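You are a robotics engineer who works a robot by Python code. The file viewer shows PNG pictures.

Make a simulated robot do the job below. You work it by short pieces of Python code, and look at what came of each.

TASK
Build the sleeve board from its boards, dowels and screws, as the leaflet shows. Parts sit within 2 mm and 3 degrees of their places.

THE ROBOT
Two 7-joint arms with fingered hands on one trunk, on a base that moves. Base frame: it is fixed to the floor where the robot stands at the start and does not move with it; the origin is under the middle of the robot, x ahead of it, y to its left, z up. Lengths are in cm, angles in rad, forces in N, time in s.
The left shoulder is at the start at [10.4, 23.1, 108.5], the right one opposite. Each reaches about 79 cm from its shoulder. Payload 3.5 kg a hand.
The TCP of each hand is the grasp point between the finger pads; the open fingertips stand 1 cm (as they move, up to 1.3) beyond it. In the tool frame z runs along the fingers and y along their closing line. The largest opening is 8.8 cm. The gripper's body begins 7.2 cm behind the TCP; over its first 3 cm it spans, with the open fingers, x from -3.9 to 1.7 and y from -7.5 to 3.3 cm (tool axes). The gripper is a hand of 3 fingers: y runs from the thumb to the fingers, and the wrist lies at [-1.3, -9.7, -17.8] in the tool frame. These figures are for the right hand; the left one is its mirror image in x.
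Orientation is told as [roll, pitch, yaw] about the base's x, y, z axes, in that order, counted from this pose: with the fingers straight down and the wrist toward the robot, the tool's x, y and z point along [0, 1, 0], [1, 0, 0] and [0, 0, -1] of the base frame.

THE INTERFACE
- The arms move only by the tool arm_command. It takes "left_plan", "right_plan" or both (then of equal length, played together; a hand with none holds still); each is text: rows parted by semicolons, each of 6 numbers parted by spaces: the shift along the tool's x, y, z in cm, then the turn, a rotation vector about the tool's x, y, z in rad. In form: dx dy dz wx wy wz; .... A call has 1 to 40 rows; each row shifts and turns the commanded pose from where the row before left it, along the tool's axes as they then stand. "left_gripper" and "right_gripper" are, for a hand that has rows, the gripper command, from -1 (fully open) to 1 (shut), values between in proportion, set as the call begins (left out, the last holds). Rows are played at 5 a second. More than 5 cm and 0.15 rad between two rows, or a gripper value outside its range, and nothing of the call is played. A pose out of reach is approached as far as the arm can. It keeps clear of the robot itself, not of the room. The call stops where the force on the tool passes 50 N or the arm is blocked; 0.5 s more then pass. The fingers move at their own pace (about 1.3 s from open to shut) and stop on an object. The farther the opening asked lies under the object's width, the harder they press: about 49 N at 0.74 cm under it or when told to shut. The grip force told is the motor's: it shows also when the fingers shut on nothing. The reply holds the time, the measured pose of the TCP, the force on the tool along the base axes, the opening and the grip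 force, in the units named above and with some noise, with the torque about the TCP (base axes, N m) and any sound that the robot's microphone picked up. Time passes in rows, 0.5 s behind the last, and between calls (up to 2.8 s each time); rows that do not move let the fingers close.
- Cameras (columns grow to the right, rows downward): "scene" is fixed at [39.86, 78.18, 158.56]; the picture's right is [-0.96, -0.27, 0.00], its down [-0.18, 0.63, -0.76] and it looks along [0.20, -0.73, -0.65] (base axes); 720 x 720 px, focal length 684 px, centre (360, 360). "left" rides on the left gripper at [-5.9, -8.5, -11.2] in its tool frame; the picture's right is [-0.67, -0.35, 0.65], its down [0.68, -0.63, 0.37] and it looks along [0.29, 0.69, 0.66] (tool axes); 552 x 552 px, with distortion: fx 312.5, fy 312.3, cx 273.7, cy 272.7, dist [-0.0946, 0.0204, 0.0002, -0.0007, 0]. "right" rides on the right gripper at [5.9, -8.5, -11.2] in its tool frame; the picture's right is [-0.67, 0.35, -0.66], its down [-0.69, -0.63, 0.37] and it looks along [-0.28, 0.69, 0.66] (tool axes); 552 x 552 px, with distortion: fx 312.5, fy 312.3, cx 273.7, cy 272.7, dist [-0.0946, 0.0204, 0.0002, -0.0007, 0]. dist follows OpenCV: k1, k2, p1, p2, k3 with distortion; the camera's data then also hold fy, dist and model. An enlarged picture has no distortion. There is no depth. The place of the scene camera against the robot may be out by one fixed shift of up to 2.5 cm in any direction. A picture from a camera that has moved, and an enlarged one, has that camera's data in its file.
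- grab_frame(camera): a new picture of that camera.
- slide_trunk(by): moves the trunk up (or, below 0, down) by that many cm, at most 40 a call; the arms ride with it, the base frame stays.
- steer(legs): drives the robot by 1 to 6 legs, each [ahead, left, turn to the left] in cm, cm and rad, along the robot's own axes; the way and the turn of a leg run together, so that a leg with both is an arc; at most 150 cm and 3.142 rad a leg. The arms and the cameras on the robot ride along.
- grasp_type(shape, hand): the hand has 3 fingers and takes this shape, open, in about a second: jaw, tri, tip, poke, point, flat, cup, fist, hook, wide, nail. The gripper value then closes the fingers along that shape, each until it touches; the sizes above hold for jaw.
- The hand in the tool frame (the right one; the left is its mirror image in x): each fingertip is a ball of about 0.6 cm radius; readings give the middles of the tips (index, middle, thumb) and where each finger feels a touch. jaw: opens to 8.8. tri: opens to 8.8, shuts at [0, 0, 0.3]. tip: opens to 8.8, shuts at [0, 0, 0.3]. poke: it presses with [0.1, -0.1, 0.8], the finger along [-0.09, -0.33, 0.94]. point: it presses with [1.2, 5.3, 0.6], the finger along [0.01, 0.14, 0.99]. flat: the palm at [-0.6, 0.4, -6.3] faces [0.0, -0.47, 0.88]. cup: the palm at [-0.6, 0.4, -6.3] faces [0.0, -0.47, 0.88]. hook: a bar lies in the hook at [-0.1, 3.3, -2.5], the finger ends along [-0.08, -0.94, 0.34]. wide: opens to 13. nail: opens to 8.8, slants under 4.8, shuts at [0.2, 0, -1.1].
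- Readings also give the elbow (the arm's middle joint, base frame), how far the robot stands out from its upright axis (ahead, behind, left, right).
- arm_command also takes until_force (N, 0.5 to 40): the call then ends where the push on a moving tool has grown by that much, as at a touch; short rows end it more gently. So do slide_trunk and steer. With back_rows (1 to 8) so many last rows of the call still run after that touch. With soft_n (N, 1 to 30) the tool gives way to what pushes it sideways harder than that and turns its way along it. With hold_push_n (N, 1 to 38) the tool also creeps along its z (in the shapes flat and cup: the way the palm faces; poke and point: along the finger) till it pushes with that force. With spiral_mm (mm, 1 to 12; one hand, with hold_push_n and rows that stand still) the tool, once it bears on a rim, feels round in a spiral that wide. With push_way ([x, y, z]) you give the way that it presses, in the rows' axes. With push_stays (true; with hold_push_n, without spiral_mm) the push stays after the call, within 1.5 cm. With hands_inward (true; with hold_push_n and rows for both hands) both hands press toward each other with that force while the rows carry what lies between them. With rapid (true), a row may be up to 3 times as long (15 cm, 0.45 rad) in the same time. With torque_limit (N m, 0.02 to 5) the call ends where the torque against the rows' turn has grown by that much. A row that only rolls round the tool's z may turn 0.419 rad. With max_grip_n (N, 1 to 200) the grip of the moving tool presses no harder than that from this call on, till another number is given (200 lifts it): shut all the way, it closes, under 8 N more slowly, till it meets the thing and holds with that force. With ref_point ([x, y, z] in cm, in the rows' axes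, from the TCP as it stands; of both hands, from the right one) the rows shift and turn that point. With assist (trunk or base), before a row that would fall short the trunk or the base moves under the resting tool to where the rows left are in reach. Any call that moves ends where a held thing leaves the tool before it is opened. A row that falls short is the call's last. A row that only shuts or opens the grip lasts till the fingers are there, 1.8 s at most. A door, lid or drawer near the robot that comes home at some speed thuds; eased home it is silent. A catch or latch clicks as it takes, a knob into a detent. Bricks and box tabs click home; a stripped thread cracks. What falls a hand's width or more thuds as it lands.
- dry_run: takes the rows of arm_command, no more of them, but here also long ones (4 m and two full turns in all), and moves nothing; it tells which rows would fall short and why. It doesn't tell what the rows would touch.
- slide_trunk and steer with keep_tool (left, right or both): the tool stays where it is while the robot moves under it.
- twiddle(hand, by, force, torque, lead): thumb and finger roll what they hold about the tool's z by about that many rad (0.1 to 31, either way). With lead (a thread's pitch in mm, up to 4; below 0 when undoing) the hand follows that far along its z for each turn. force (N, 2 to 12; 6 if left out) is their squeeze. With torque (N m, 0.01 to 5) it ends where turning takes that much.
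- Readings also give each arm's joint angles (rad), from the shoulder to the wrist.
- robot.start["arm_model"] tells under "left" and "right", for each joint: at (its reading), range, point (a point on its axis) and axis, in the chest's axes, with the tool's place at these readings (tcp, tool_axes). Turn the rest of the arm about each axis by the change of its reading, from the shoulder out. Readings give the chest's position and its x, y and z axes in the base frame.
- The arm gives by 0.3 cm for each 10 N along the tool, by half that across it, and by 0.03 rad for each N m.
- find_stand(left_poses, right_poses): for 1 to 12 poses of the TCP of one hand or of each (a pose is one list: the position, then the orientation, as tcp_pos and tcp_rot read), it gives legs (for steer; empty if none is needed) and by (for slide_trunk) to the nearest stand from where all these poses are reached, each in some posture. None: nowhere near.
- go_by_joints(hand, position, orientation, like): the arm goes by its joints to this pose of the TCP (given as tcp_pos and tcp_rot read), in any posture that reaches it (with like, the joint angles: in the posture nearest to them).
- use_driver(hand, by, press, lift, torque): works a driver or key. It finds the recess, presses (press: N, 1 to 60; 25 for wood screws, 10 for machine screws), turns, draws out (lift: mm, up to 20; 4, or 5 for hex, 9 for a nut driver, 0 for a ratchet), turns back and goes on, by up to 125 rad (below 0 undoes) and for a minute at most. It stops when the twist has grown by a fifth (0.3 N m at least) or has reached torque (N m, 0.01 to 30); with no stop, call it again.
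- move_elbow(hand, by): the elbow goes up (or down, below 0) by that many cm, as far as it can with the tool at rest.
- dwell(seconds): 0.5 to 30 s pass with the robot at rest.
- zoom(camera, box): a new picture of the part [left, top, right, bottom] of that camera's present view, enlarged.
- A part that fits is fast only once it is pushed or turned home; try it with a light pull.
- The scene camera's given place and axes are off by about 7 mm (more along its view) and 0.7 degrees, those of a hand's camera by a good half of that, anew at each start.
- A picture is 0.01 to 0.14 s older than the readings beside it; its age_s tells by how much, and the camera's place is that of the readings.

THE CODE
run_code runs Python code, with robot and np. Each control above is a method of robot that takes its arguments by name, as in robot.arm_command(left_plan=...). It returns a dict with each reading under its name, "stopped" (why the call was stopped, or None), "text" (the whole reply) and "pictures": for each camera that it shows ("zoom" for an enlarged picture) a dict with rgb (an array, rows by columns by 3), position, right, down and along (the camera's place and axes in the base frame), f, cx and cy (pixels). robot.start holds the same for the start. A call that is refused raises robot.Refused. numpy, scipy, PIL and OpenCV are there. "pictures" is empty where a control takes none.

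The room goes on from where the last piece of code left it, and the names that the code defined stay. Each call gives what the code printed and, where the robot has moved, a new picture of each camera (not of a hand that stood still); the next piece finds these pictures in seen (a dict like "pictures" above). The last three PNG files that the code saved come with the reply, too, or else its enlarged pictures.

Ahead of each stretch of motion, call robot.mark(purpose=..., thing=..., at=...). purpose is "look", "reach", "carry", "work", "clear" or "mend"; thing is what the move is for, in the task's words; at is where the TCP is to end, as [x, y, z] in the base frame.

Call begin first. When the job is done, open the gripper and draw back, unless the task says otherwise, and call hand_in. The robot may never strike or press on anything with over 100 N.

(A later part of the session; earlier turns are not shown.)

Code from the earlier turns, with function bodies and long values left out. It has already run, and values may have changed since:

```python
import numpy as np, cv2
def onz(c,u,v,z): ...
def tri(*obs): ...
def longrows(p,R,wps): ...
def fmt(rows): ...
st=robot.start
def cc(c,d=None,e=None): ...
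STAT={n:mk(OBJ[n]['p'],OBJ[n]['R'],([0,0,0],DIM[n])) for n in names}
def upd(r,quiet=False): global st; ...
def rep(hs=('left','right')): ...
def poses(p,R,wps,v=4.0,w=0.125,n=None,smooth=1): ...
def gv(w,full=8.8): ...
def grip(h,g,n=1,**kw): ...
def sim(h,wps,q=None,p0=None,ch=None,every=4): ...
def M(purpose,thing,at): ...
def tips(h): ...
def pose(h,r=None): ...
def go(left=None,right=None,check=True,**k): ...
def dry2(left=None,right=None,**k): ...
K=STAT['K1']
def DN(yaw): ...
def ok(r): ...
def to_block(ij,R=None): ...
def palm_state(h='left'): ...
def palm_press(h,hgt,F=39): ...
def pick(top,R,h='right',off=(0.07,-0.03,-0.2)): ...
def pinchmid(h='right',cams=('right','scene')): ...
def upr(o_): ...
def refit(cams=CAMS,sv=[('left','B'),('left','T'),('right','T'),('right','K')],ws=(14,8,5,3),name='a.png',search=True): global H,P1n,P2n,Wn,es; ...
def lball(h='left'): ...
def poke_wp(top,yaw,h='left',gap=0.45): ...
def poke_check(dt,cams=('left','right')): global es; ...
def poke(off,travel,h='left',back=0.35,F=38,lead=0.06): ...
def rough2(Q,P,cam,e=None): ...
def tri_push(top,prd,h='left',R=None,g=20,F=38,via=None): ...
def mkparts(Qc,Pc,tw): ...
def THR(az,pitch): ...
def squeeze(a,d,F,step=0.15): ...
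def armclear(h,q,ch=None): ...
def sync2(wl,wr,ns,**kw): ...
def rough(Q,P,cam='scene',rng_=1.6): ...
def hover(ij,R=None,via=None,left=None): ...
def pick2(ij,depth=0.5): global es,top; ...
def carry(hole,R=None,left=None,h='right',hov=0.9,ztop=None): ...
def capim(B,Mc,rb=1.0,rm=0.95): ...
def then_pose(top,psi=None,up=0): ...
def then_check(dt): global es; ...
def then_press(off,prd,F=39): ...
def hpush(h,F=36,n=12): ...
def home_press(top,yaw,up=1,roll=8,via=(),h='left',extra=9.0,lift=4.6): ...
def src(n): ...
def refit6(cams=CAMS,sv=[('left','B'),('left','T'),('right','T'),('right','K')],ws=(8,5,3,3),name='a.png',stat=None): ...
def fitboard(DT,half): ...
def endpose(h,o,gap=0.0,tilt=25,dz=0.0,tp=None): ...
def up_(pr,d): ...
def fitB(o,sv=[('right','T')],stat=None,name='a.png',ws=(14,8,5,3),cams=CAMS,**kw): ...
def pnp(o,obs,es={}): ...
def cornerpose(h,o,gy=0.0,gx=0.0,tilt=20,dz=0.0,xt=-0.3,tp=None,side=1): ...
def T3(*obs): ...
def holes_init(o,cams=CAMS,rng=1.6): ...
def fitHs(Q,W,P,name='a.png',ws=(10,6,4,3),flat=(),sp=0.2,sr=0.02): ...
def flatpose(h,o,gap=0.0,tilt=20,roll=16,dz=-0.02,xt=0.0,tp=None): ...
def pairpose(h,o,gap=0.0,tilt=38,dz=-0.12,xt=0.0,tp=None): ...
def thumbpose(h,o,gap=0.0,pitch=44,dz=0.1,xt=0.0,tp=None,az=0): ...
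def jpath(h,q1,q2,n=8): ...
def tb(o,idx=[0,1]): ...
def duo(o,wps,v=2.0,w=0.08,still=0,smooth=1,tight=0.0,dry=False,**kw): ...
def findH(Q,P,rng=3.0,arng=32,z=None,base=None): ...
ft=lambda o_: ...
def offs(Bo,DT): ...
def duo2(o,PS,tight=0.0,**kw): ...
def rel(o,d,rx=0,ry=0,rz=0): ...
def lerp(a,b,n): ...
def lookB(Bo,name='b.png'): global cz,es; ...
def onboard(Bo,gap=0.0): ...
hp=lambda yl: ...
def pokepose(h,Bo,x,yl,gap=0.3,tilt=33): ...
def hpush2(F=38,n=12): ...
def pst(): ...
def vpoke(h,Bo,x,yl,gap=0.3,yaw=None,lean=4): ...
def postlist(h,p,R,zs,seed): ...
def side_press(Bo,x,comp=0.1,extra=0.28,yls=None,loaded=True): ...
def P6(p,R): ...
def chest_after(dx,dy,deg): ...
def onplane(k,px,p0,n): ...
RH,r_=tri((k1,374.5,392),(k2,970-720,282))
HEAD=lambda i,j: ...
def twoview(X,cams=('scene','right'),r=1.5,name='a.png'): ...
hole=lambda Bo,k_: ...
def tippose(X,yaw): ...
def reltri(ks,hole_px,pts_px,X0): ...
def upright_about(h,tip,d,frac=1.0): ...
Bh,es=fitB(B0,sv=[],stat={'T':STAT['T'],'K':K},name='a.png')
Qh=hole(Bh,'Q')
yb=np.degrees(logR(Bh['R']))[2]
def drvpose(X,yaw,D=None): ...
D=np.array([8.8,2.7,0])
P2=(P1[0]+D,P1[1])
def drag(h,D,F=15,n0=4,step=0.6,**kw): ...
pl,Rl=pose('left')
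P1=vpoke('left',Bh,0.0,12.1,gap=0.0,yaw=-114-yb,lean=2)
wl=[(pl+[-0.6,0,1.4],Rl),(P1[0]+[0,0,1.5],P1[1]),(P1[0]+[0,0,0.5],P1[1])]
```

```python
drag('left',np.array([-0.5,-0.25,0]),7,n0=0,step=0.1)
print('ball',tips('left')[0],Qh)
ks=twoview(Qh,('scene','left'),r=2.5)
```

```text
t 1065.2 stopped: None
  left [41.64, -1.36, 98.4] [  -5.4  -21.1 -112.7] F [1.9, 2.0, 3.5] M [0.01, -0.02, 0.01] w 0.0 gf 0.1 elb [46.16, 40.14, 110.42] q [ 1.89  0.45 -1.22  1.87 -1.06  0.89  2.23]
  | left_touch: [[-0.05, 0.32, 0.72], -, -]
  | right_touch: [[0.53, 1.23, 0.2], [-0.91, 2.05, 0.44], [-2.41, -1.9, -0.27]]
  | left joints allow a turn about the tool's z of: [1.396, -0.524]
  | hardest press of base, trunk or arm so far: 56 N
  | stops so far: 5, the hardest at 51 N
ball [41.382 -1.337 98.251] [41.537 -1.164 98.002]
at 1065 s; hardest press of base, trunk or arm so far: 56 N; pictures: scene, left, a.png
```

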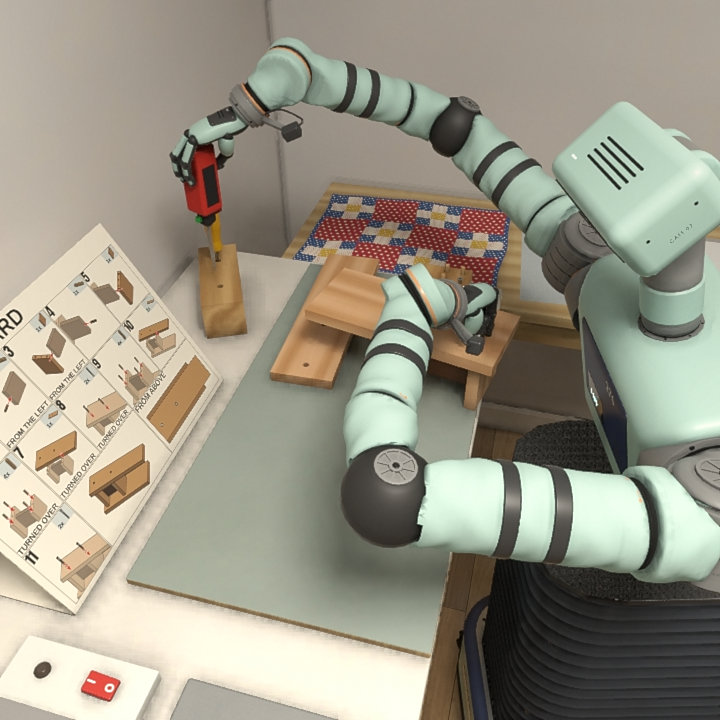

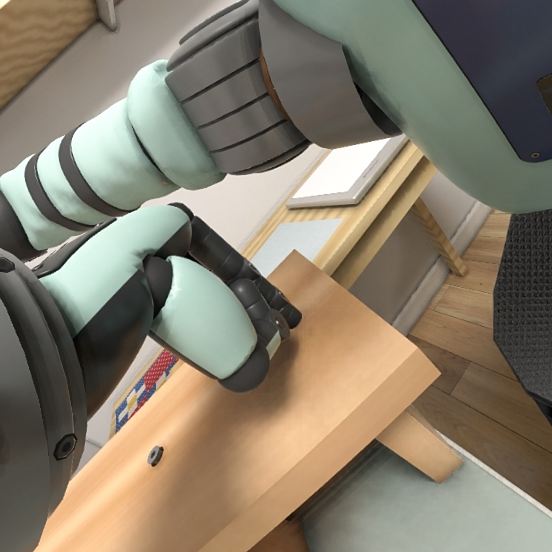

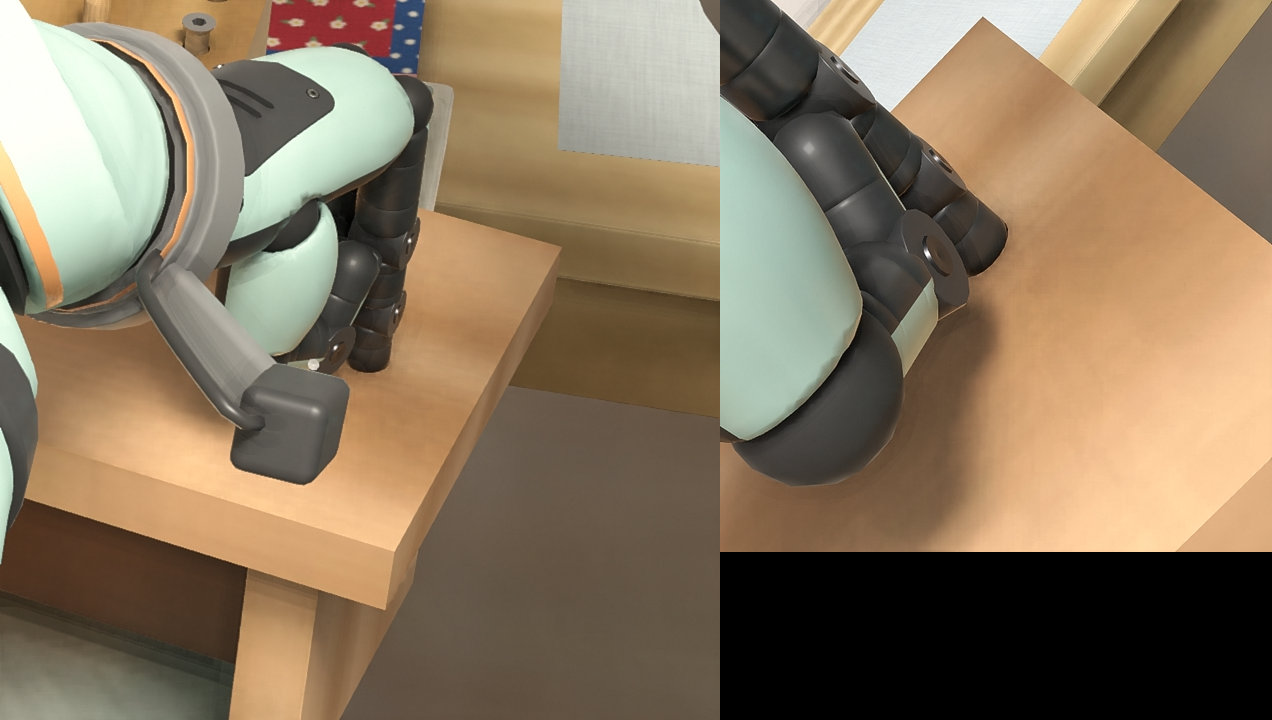

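```python
M('mend','sleeve board',pose('left')[0]+[8.5,-0.8,0])
drag('left',np.array([4.0,-0.35,0]),8,n0=1,step=0.5)
print('ball',tips('left')[0],Qh)
```

```text
t 1067.7 stopped: None
  left [45.19, -1.67, 98.41] [  -5.3  -20.9 -113.1] F [-7.7, -0.6, 11.3] M [-0.07, 0.11, -0.04] w 0.0 gf 0.0 elb [46.37, 39.19, 109.56] q [ 1.88  0.41 -1.21  1.7  -1.03  1.02  2.07]
  | left_touch: [[-0.01, 0.32, 0.8], -, -]
  | right_touch: [[0.54, 1.22, 0.2], [-0.91, 2.08, 0.46], [-2.46, -1.98, -0.29]]
  | left joints allow a turn about the tool's z of: [1.222, -0.524]
  | hardest press of base, trunk or arm so far: 56 N
  | stops so far: 5, the hardest at 51 N
ball [44.918 -1.766 98.237] [41.537 -1.164 98.002]
at 1068 s; hardest press of base, trunk or arm so far: 56 N; pictures: scene, left
```

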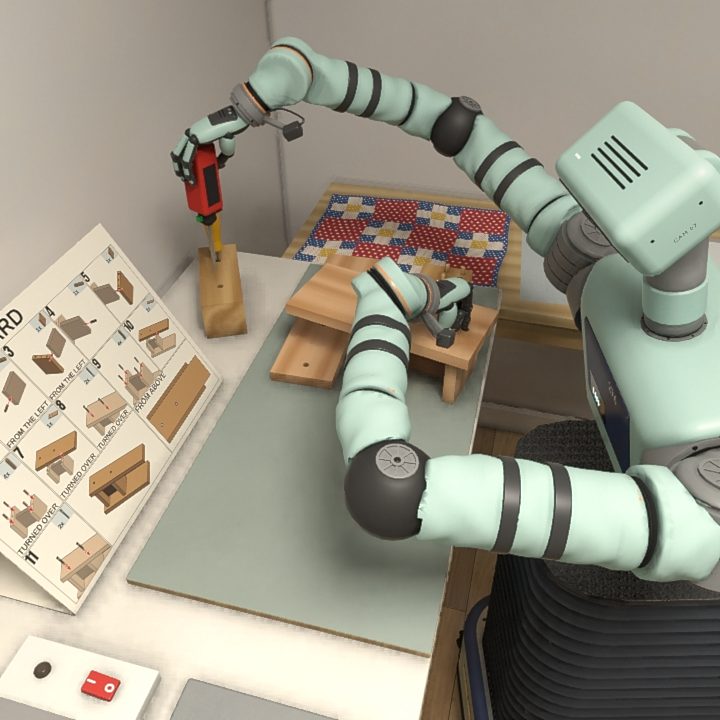

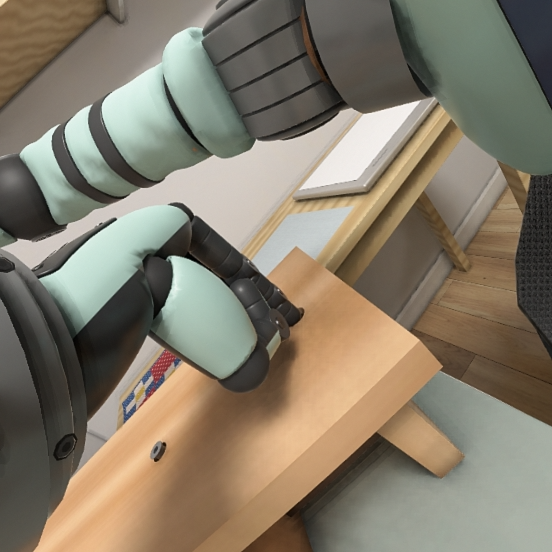

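```python
drag('left',np.array([4.8,-0.3,0]),8,n0=0,step=0.6)
R_=pose('left')[1]
r=ok(upd(robot.arm_command(left_plan=fmt([np.r_[R_.T@np.array([-0.35,0,0]),0,0,0]]+[np.zeros(6)]*4),hold_push_n=16,push_way=list(R_.T@np.array([0,0,-1.])),push_stays=True),True));rep(('left',))
b=tips('left')[0];print('ball',b)
B0=dict(Bh,p=Bh['p']+np.r_[(b-Qh)[:2],0])
Bh,es=fitB(B0,sv=[],stat={'T':STAT['T'],'K':K},name='a.png',cams=('scene','left'),ws=(20,14,8,5,3))
Ph=hole(Bh,'P');Qh=hole(Bh,'Q');print(Ph,Qh)
ks=twoview(RH+[0,0,3],('scene','right'),r=3.5,name='b.png')
```

```text
t 1070.0 stopped: None
  left [50.01, -1.81, 98.46] [  -5.4  -20.9 -113. ] F [-7.9, 2.1, 7.2] M [0.01, 0.02, -0.01] w 0.0 gf 0.0 elb [46.76, 37.0, 109.49] q [ 1.89  0.35 -1.21  1.47 -1.01  1.17  1.88]
  | left_touch: [[0.13, 0.44, 0.83], -, -]
  | right_touch: [[0.54, 1.19, 0.19], [-0.81, 2.09, 0.39], [-2.41, -1.82, -0.3]]
  | left joints allow a turn about the tool's z of: [0.873, -0.698]
  | hardest press of base, trunk or arm so far: 56 N
  | stops so far: 5, the hardest at 51 N
t 1071.3 stopped: None
  left [49.99, -1.83, 98.42] [  -5.2  -21.1 -112.8] F [0.4, 0.5, 15.9] M [-0.06, 0.03, 0.0] w 0.0 gf 0.1 elb [46.96, 37.45, 109.42] q [ 1.88  0.35 -1.21  1.48 -1.01  1.16  1.89]
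  | left_touch: [[-0.02, 0.42, 0.91], -, -]
  | right_touch: [[0.47, 1.18, 0.24], [-0.89, 2.06, 0.42], [-2.41, -1.89, -0.33]]
  | left joints allow a turn about the tool's z of: [0.873, -0.698]
  | hardest press of base, trunk or arm so far: 56 N
  | stops so far: 5, the hardest at 51 N
ball [49.751 -1.942 98.19 ]
B [61.288 -5.467 97.093] d [-0.281 -0.928  0.006] drot [ 0.07 -0.1  -3.97] sd [0.022 0.074 0.057] [0.14 0.09 0.1 ]
 e left [-0.003 -0.017 -0.023] [-0.4 -0.6  0.4]
  [('s:B', 8, 0.07), ('l:B', 6, 0.09)]
B [61.288 -5.467 97.093] [-0.1   0.13 73.66]
[60.041 -5.099 97.993] [49.677 -2.06  97.992]
at 1071 s; hardest press of base, trunk or arm so far: 56 N; pictures: scene, left, a.png, b.png
```

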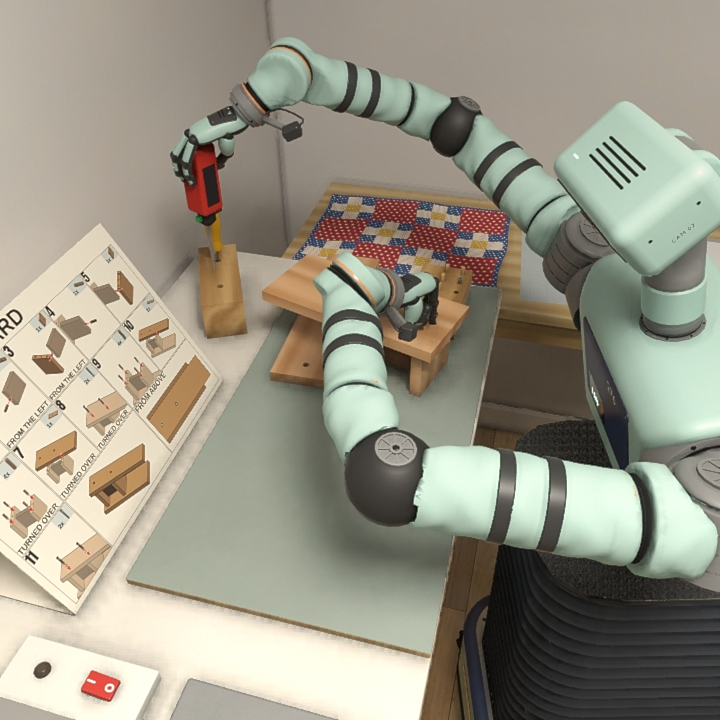

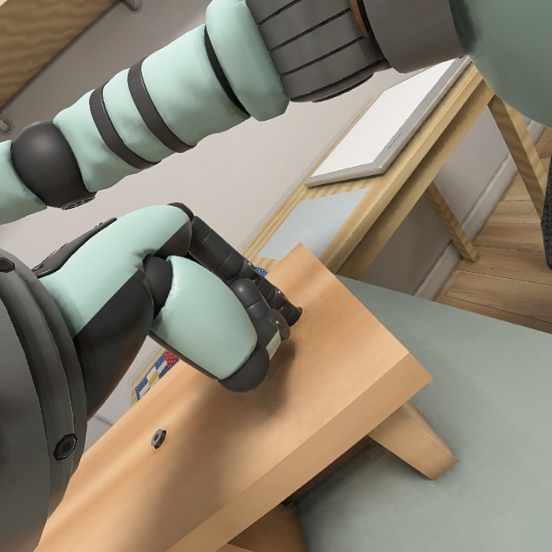

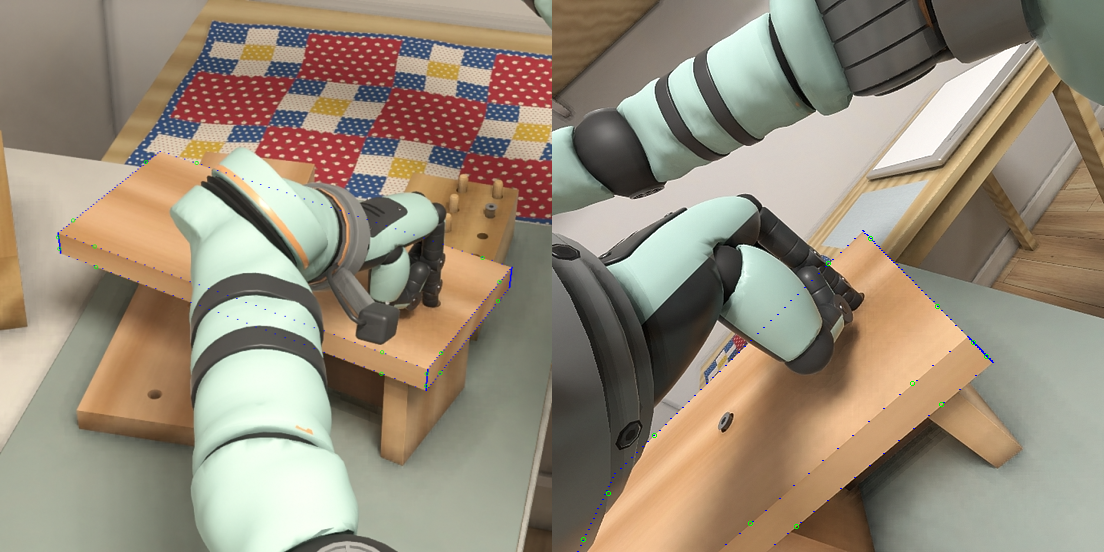

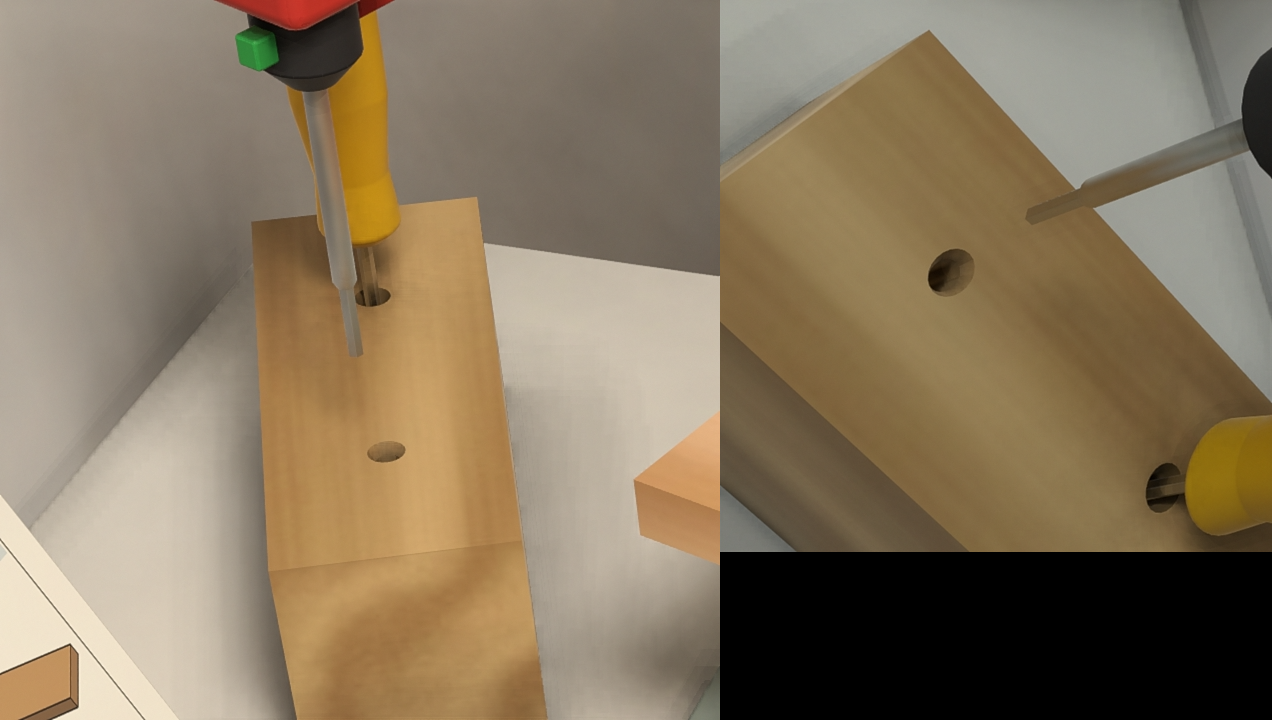

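```python
kk=[cc(k_) for k_ in ks]
print(tri((kk[0],386,452),(kk[1],231,272)),RH)
o=reltri(kk,[(386,452),(231,272)],[[(355,355),(308,216)],[(315,92),(525,133)]],RH)
p,R=pose('right');d=o[0]-o[1];d/=np.linalg.norm(d);print(d)
DRV=dict(t=R.T@(RH+o[0]-p),a=R.T@d);print(DRV)
```

```text
(array([88.071, -9.606, 92.959]), [0.011, 0.011]) [88.066 -9.629 92.941]
[0.104 0.559 3.608] [0.051, 0.051]
[-0.037  0.424 11.799] [0.164, 0.164]
[ 0.017  0.016 -1.   ]
{'t': array([ 1.242, -4.661, 16.244]), 'a': array([ 0.139, -0.259,  0.956])}
at 1071 s; hardest press of base, trunk or arm so far: 56 N; pictures: none, as the robot has not moved
```

```python
W1=drvpose(RH+[0,0,1.2],36);W2=drvpose(RH+[0,0,-6.9],36)
M('mend','electric driver',W2[0])
ok(go(right=[W1],v=2,quiet=True))
print('tip',pose('right')[0]+pose('right')[1]@DRV['t']-RH)
r=go(right=[W2],v=0.5,smooth=0,until_force=4)
print('tip',pose('right')[0]+pose('right')[1]@DRV['t']-RH)
```

```text
tip [ 0.081 -0.087  1.269]
rows 17
t 1075.0 stopped: stopped in row 6 (right hand): the force on the tool changed by as much as was asked; the commanded pose now lies on the row's line, as far along as the tool got
  right [87.65, -8.51, 109.06] [ -8.1 -15.   37. ] F [-0.2, 0.7, -3.5] M [0.03, 0.03, 0.01] w 2.32 gf 30.2 elb [51.76, -29.8, 115.57] q [ 1.84  1.45 -1.23  1.36 -1.78  1.1   2.83]
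  | left_touch: [[-0.05, 0.33, 0.83], -, -]
  | right_touch: [[0.52, 1.23, 0.18], [-0.91, 2.09, 0.44], [-2.39, -1.95, -0.26]]
  | right joints allow a turn about the tool's z of: [0.0, -0.873]
  | hardest press of base, trunk or arm so far: 56 N
  | stops so far: 5, the hardest at 51 N
  | stopped in row 6 (right hand): the force on the tool changed by as much as was asked; the commanded pose now lies on the row's line, as far along as the tool got
tip [-0.029  0.093 -0.791]
at 1075 s; hardest press of base, trunk or arm so far: 56 N; pictures: scene, right
```

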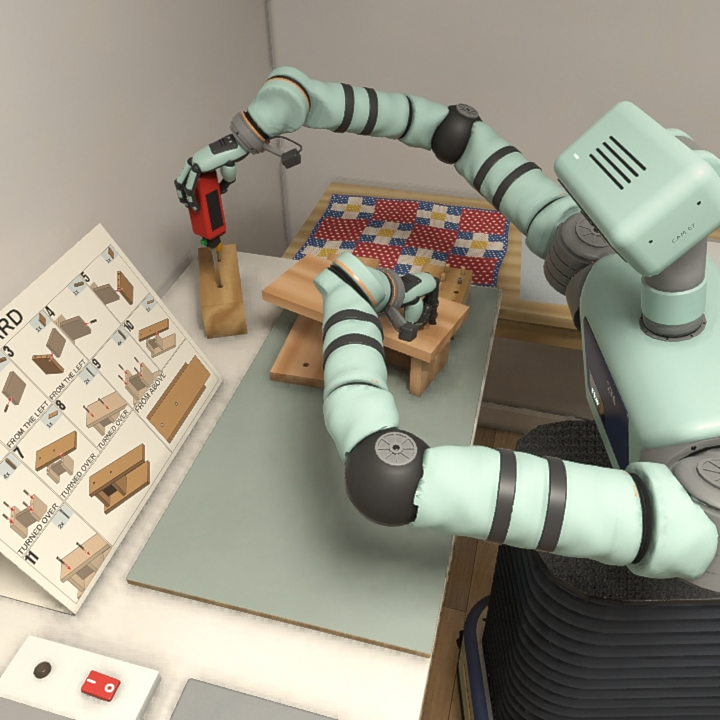

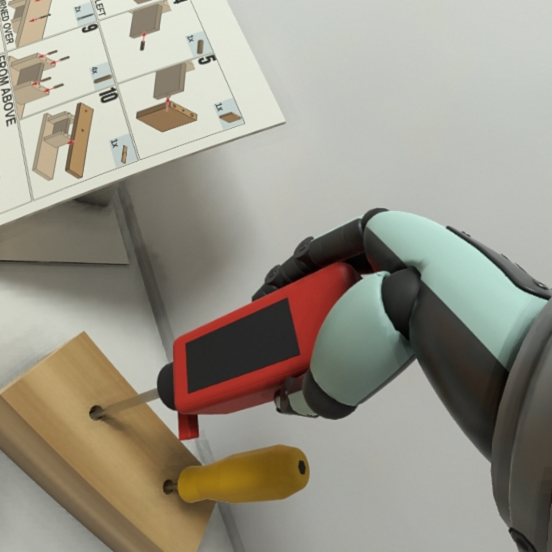

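```python
ks=twoview(RH+[0,0,1],('scene','right'),r=2.0,name='b.png')
```

```text
at 1075 s; hardest press of base, trunk or arm so far: 56 N; pictures: b.png
```

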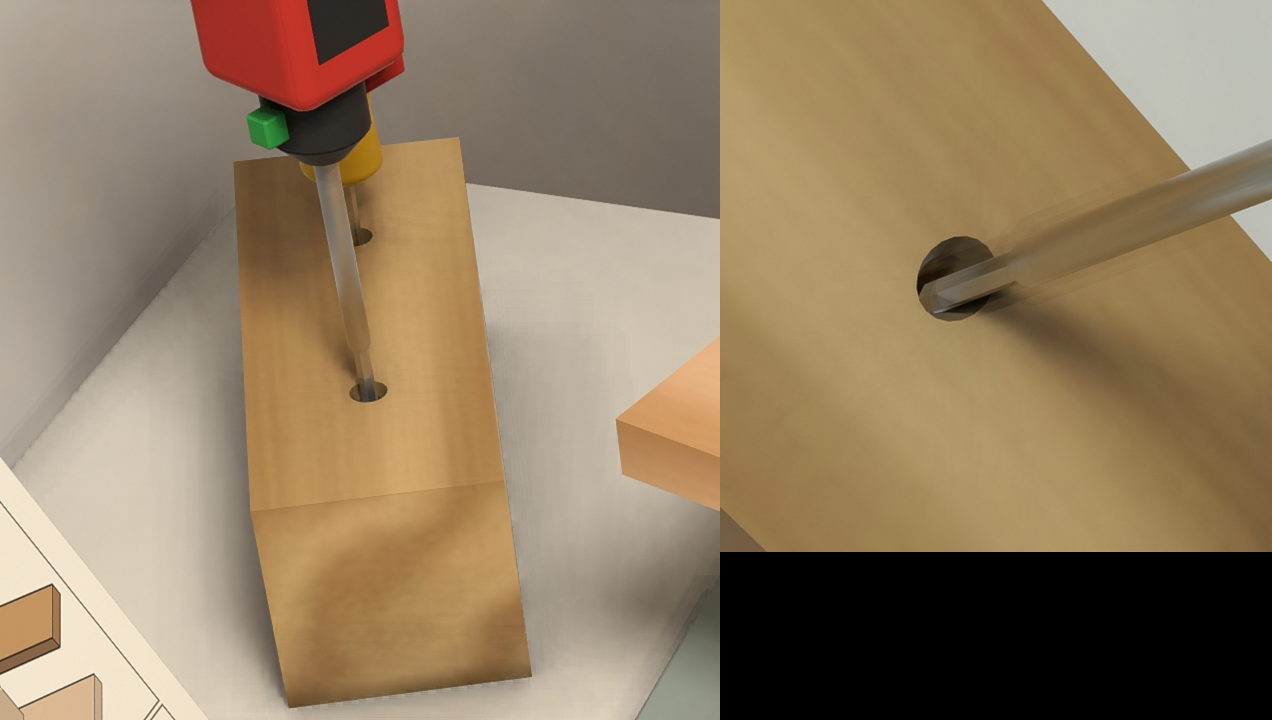

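```python
k_=cc(ks[1]);dn=np.array(k_['down'])*0.93+np.array(k_['right'])*0.37;print(dn)
off=-0.15*np.r_[dn[:2],0]/np.linalg.norm(dn[:2])
W1=drvpose(RH+off+[0,0.05,-1.3],38);W2=drvpose(RH+off+[0,0.05,-6.9],46)
print(dry2(right=[W1,W2]))
r=go(right=[W1,W2],v=0.5,smooth=0,until_force=6)
print('tip',pose('right')[0]+pose('right')[1]@DRV['t']-RH)
```

```text
[ 0.174 -0.982 -0.085]
every row is in reach
right fingertips at the last pose, as now bent (base frame): [[88.0, -7.1, 103.0], [89.7, -7.2, 103.2], [87.7, -11.8, 103.0]]
rows 13
t 1078.4 stopped: stopped in row 13 (right hand): the force on the tool changed by as much as was asked; the commanded pose now lies on the row's line, as far along as the tool got
  right [87.25, -8.54, 103.49] [ -8.7 -15.1  46.7] F [0.0, 0.0, -1.2] M [0.02, 0.02, -0.02] w 2.33 gf 30.2 elb [51.55, -31.0, 113.13] q [ 1.66  1.48 -1.17  1.39 -1.57  0.95  2.61]
  | left_touch: [[0.05, 0.47, 0.87], -, -]
  | right_touch: [[0.51, 1.14, 0.25], [-0.98, 2.07, 0.32], [-2.46, -1.95, -0.3]]
  | right joints allow a turn about the tool's z of: [0.175, -0.873]
  | hardest press of base, trunk or arm so far: 56 N
  | stops so far: 5, the hardest at 51 N
  | stopped in row 13 (right hand): the force on the tool changed by as much as was asked; the commanded pose now lies on the row's line, as far along as the tool got
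tip [-0.122  0.054 -6.35 ]
at 1078 s; hardest press of base, trunk or arm so far: 56 N; pictures: scene, right
```

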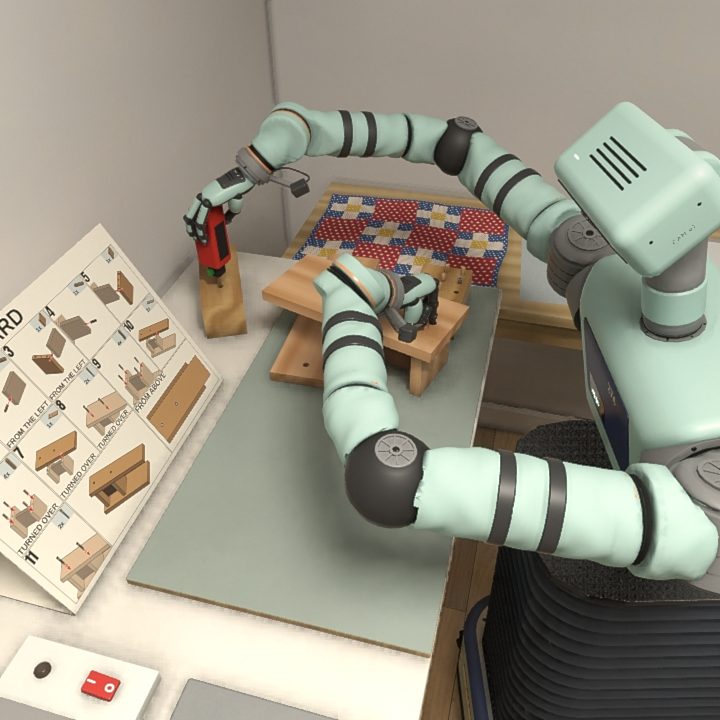

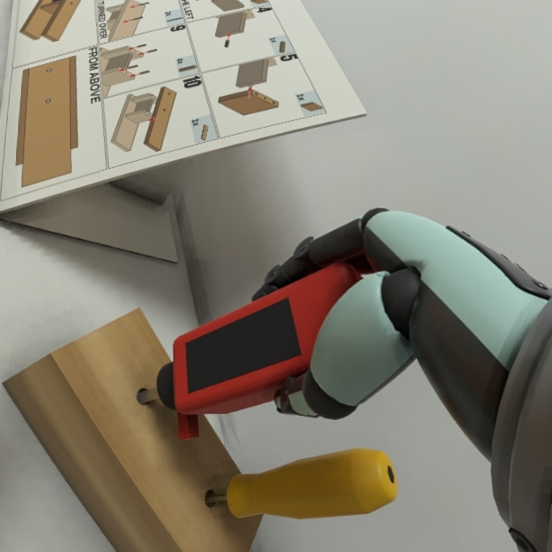

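```python
grip('right',1,4,max_grip_n=6)
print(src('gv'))
ks=twoview(RH+[0,0,9],('scene','right'),r=8,name='b.png')
```

```text
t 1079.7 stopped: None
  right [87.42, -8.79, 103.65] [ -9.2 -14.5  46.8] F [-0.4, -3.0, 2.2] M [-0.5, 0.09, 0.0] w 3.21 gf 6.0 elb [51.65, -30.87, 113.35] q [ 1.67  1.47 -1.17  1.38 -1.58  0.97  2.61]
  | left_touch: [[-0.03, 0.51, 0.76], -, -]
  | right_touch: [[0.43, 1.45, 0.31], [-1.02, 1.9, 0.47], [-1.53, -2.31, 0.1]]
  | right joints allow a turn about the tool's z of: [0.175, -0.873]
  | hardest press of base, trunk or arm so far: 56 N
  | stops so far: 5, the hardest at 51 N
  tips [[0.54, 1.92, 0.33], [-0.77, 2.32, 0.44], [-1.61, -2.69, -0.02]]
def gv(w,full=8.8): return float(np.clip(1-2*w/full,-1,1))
at 1081 s; hardest press of base, trunk or arm so far: 56 N; pictures: scene, right, b.png
```

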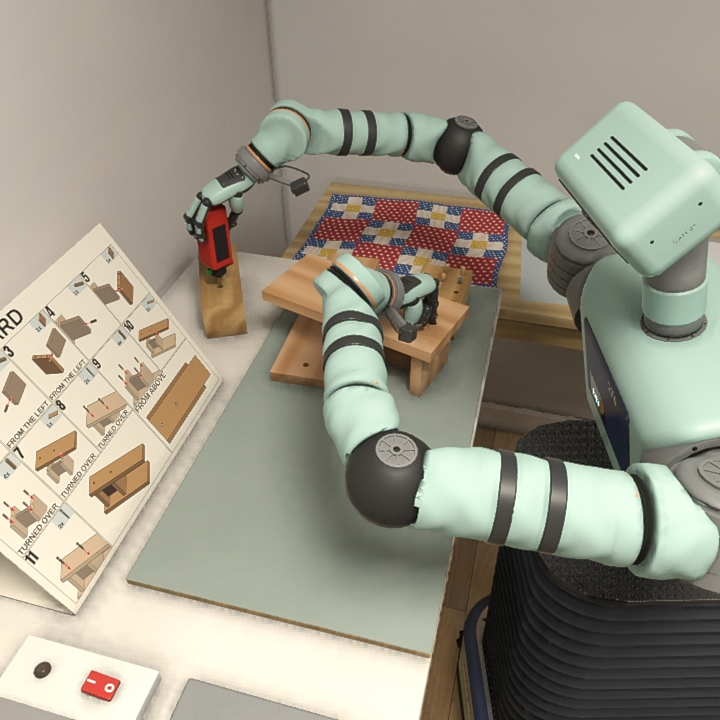

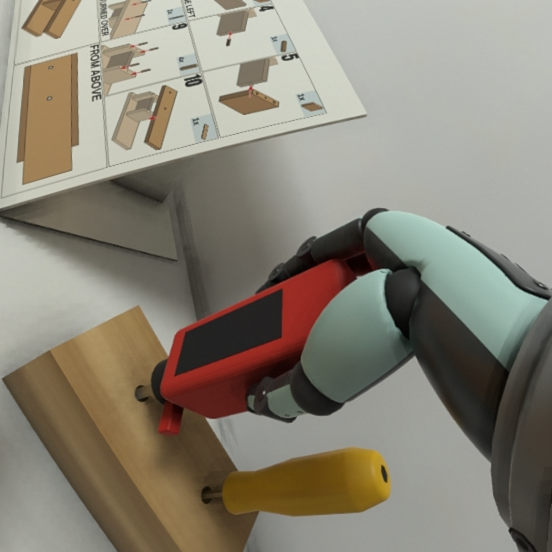

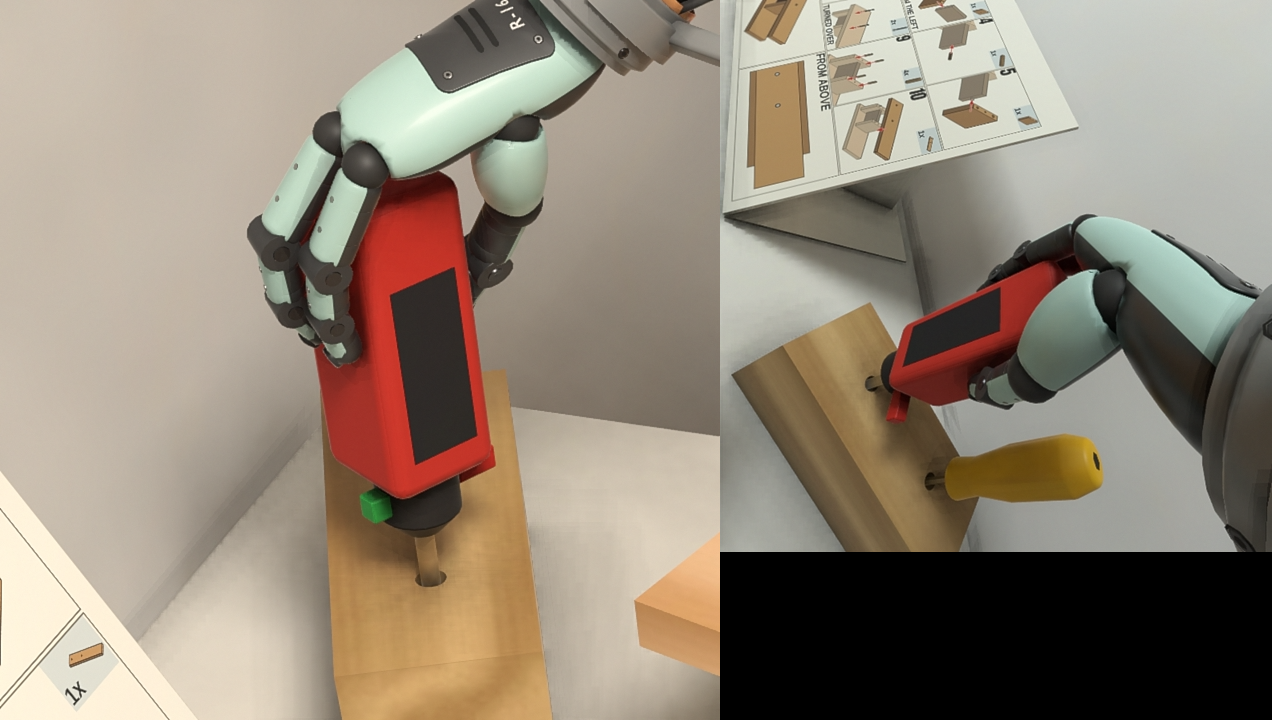

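```python
for yw in (45,52,60):
    print(yw,dry2(right=[(np.array([88.2,-9.5,104.5]),DN(yw)),(np.array([88.2,-9.5,103.2]),DN(yw)),(np.array([88.2,-9.5,111.5]),DN(yw))])[:250])
```

```text
45 every row is in reach
right fingertips at the last pose, as now bent (base frame): [[89.2, -7.6, 111.0], [90.4, -8.2, 110.9], [87.2, -12.3, 111.2]]
52 every row is in reach
right fingertips at the last pose, as now bent (base frame): [[89.0, -7.5, 111.0], [90.3, -8.0, 110.9], [87.6, -12.4, 111.2]]
60 right hand would fall short: row 7, 8 (row 7: the arm is stretched; short by 0.8 cm and 0.0 rad; no clear posture reaches the last pose from here; it does with the base 10.0 cm ahead and 0.0 to the left; it does with the tool turned by [0.14, -0.506,
at 1084 s; hardest press of base, trunk or arm so far: 56 N; pictures: scene
```

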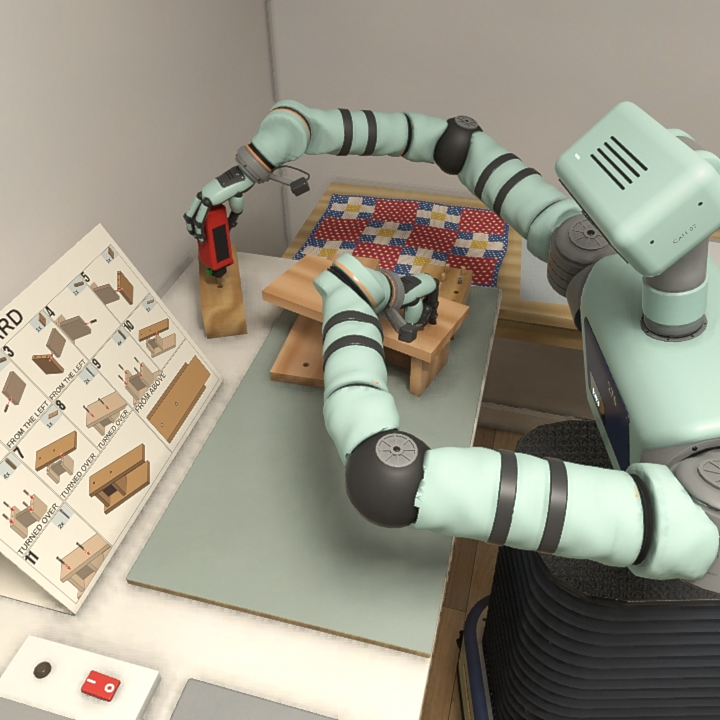

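```python
M('mend','electric driver',[88.2,-9.5,103.3])
p,R=pose('right')
PS=[(p,R)]*2+poses(p,R,[(np.array([88.1,-9.45,104.2]),DN(46))],v=0.5,w=0.07)
ok(upd(robot.arm_command(right_plan=fmt(longrows(p,R,PS)),right_gripper=gv(6.8))));print(st['right_fingertips'])
ks=twoview(RH+[0,0,9],('scene','right'),r=8,name='b.png')
```

```text
t 1089.3 stopped: None
  left [50.08, -1.85, 98.37] [  -5.2  -21.1 -112.8] F [-0.5, 2.7, 13.9] M [-0.09, 0.07, -0.05] w 0.0 gf 0.1 elb [46.7, 37.45, 109.18] q [ 1.88  0.35 -1.21  1.48 -1.01  1.16  1.89]
  right [88.05, -9.17, 103.95] [ 0.8 -0.7 46. ] F [-0.1, -0.6, -0.2] M [0.0, -0.01, 0.0] w 6.82 gf 0.1 elb [55.17, -25.23, 114.58] q [ 1.84  1.26 -1.28  0.94 -1.58  1.44  2.3 ]
  | left_touch: [[0.0, 0.58, 0.76], -, -]
  | right joints allow a turn about the tool's z of: [0.349, -0.349]
  | hardest press of base, trunk or arm so far: 56 N
  | stops so far: 5, the hardest at 51 N
[[0.48, 4.04, 0.4], [-0.98, 4.04, 0.25], [-0.09, -4.14, 0.14]]
at 1089 s; hardest press of base, trunk or arm so far: 56 N; pictures: scene, right, b.png
```

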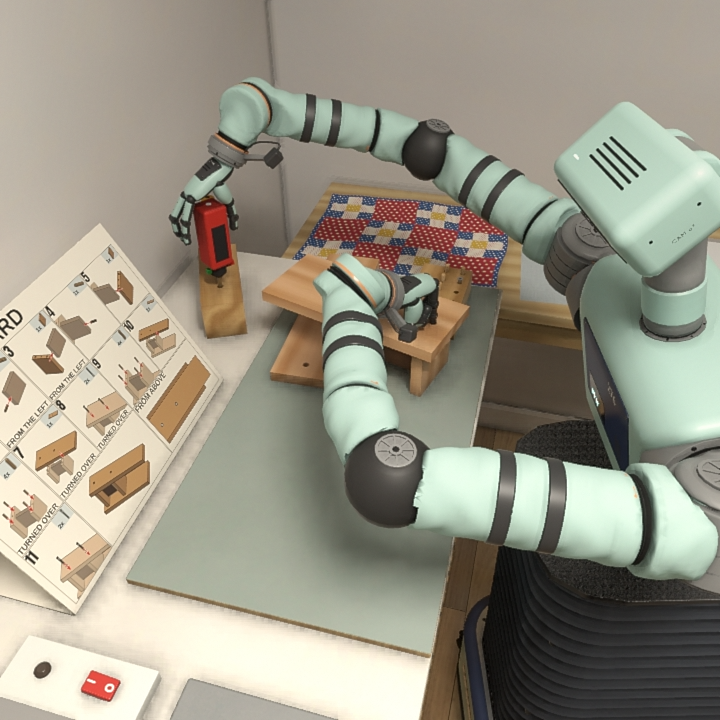

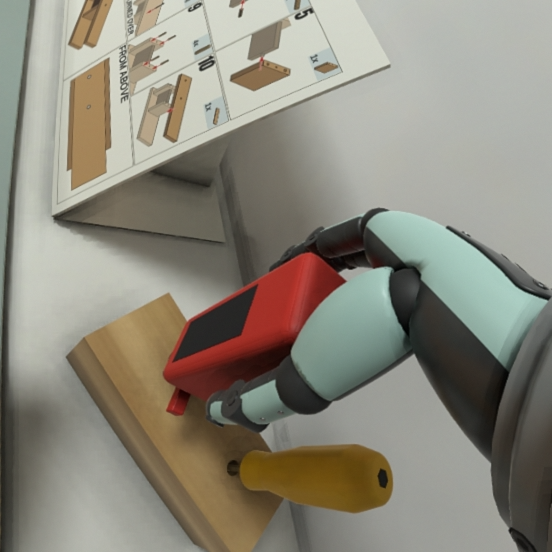

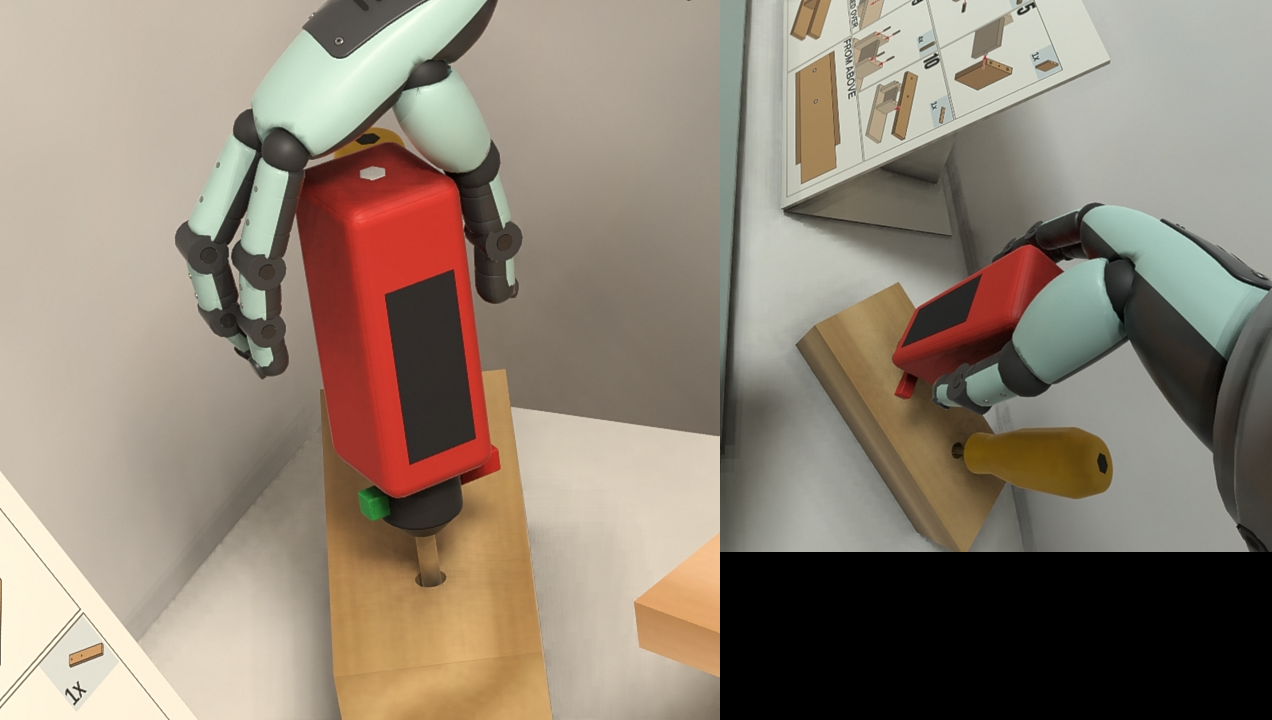

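```python
k_=cc(ks[0]);top=onz(k_,372,173,108.62);a=onz(k_,386,294,104.9);b=onz(k_,455,270,104.9);print(top,a,b,np.degrees(np.arctan2(*(a-b)[[1,0]])))
p,R=pose('right');print(R.T@(top-p))
```

```text
[ 87.761  -9.637 108.62 ] [ 87.368  -8.542 104.9  ] [ 85.83  -10.563 104.9  ] 52.73284293244934
[-0.051 -0.476 -4.678]
at 1089 s; hardest press of base, trunk or arm so far: 56 N; pictures: none, as the robot has not moved
```

```python
R_=DN(51);G=np.array([87.86,-9.64,103.3])-R_@np.array([-0.35,-0.2,0])
M('reach','electric driver',G)
p,R=pose('right')
ok(go(right=[(G,R_)],v=0.6,rg=gv(5.2),quiet=True));print(pose('right')[0]-G)
grip('right',1,4,max_grip_n=18)
ks=twoview(RH+[0,0,9],('scene','right'),r=8,name='b.png')
```

```text
[ 0.006 -0.056 -0.05 ]
t 1092.7 stopped: None
  right [87.73, -9.16, 103.36] [-0.2 -0.1 51.2] F [1.4, 1.0, 0.6] M [0.24, -0.2, 0.04] w 3.4 gf 18.4 elb [55.42, -25.2, 114.41] q [ 1.83  1.24 -1.28  0.92 -1.56  1.47  2.18]
  | left_touch: [[-0.03, 0.59, 0.86], -, -]
  | right_touch: [[0.59, 1.67, 0.37], [-0.9, 1.81, 0.29], [-0.01, -2.49, 0.3]]
  | right joints allow a turn about the tool's z of: [0.524, -0.349]
  | hardest press of base, trunk or arm so far: 56 N
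  | stops so far: 5, the hardest at 51 N
  tips [[0.6, 1.96, 0.47], [-0.95, 2.12, 0.33], [-0.02, -2.9, 0.3]]
at 1093 s; hardest press of base, trunk or arm so far: 56 N; pictures: scene, right, b.png
```

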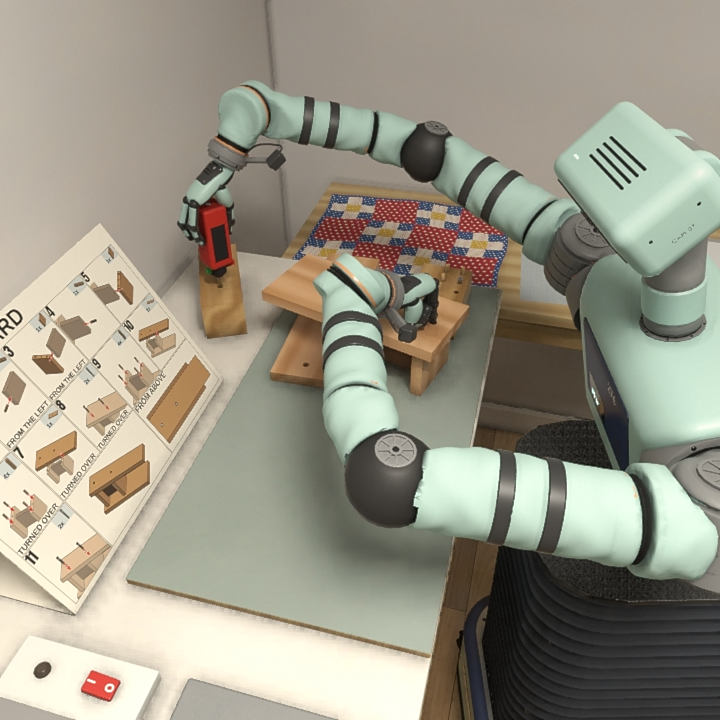

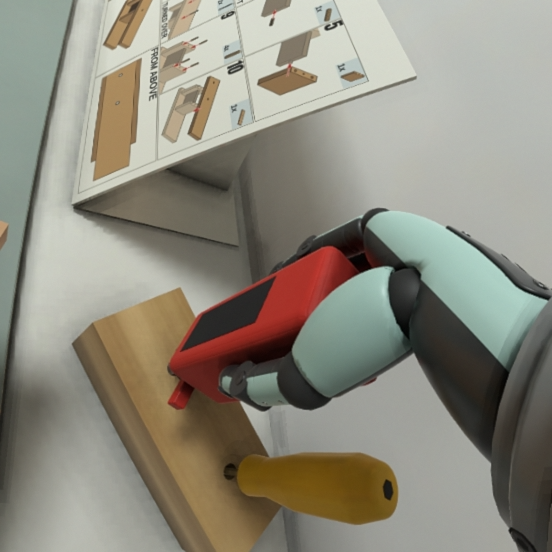

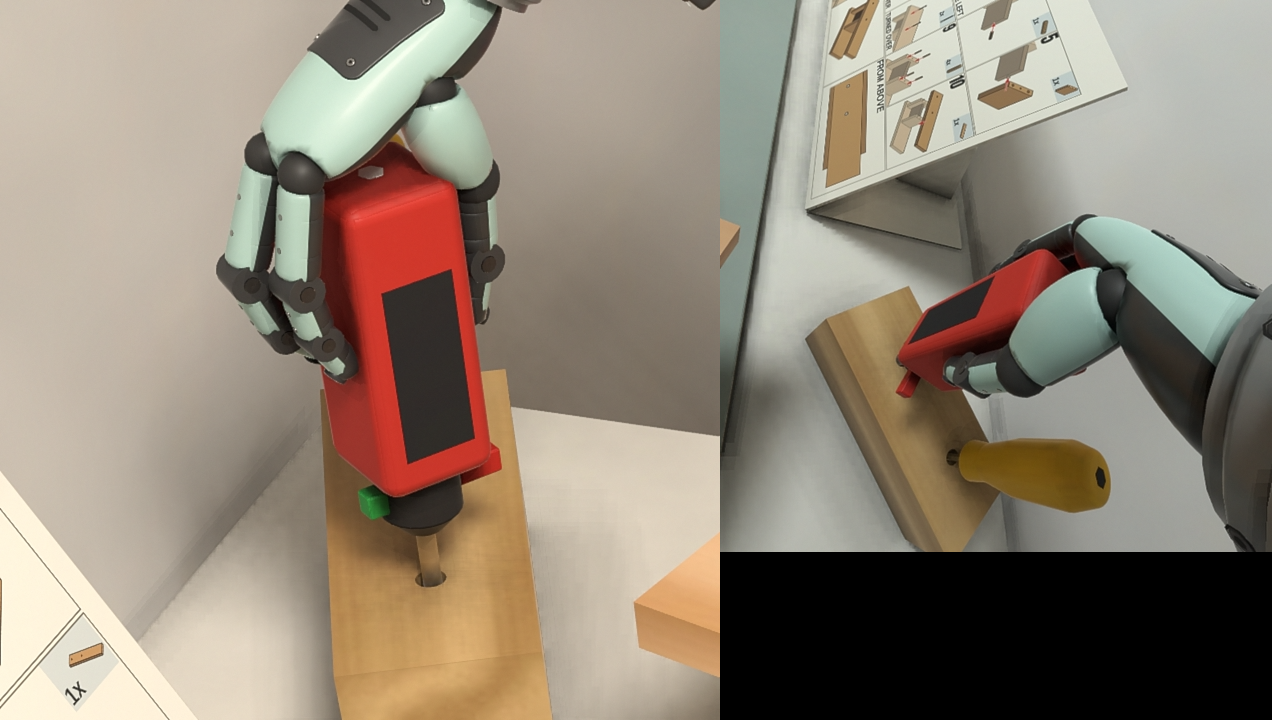

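```python
p,R=pose('right')
tip0=RH+np.array([0.12,0,-6.5]);d=tip0-np.array([87.76,-9.64,108.62]);d/=np.linalg.norm(d)
DRV=dict(t=R.T@(tip0-p),a=R.T@d);print(DRV)
HP_=Ph+[0,0,0.27]
wr=[(p+[-0.1,0,7.8],R),drvpose([82,-9.5,100.5],52),drvpose([66,-6.5,101.5],80),drvpose(HP_+[0,0,1.4],88)]
t=dry2(right=wr);print(t[:300]);q_=sim('right',wr)
```

```text
{'t': array([-0.582, -0.114, 16.921]), 'a': array([-0.011,  0.01 ,  1.   ])}
every row is in reach
right fingertips at the last pose, as now bent (base frame): [[59.3, -2.7, 116.3], [60.9, -2.7, 116.3], [59.7, -7.6, 116.4]]
0 [ 87.5  -9.2 107.5] q [ 1.94  1.2  -1.31  0.79 -1.59  1.58  2.1 ] elb [ 56. -23. 116.] wr [ 82. -18. 125.] err 0.000
4 [ 78.5  -8.4 117.6] q [ 2.17  1.36 -1.34  1.05 -1.64  1.84  2.13] elb [ 52. -27. 121.] wr [ 75. -17. 136.] err 0.000
8 [ 63.3  -5.6 117.7] q [ 2.15  1.61 -1.2   1.63 -1.39  1.88  2.09] elb [ 47. -33. 120.] wr [ 64. -15. 136.] err 0.000
9 [ 59.6  -4.8 116.6] q [ 2.13  1.66 -1.17  1.77 -1.31  1.82  2.12] elb [ 46. -34. 119.] wr [ 61. -14. 134.] err 0.000
at 1093 s; hardest press of base, trunk or arm so far: 56 N; pictures: scene
```

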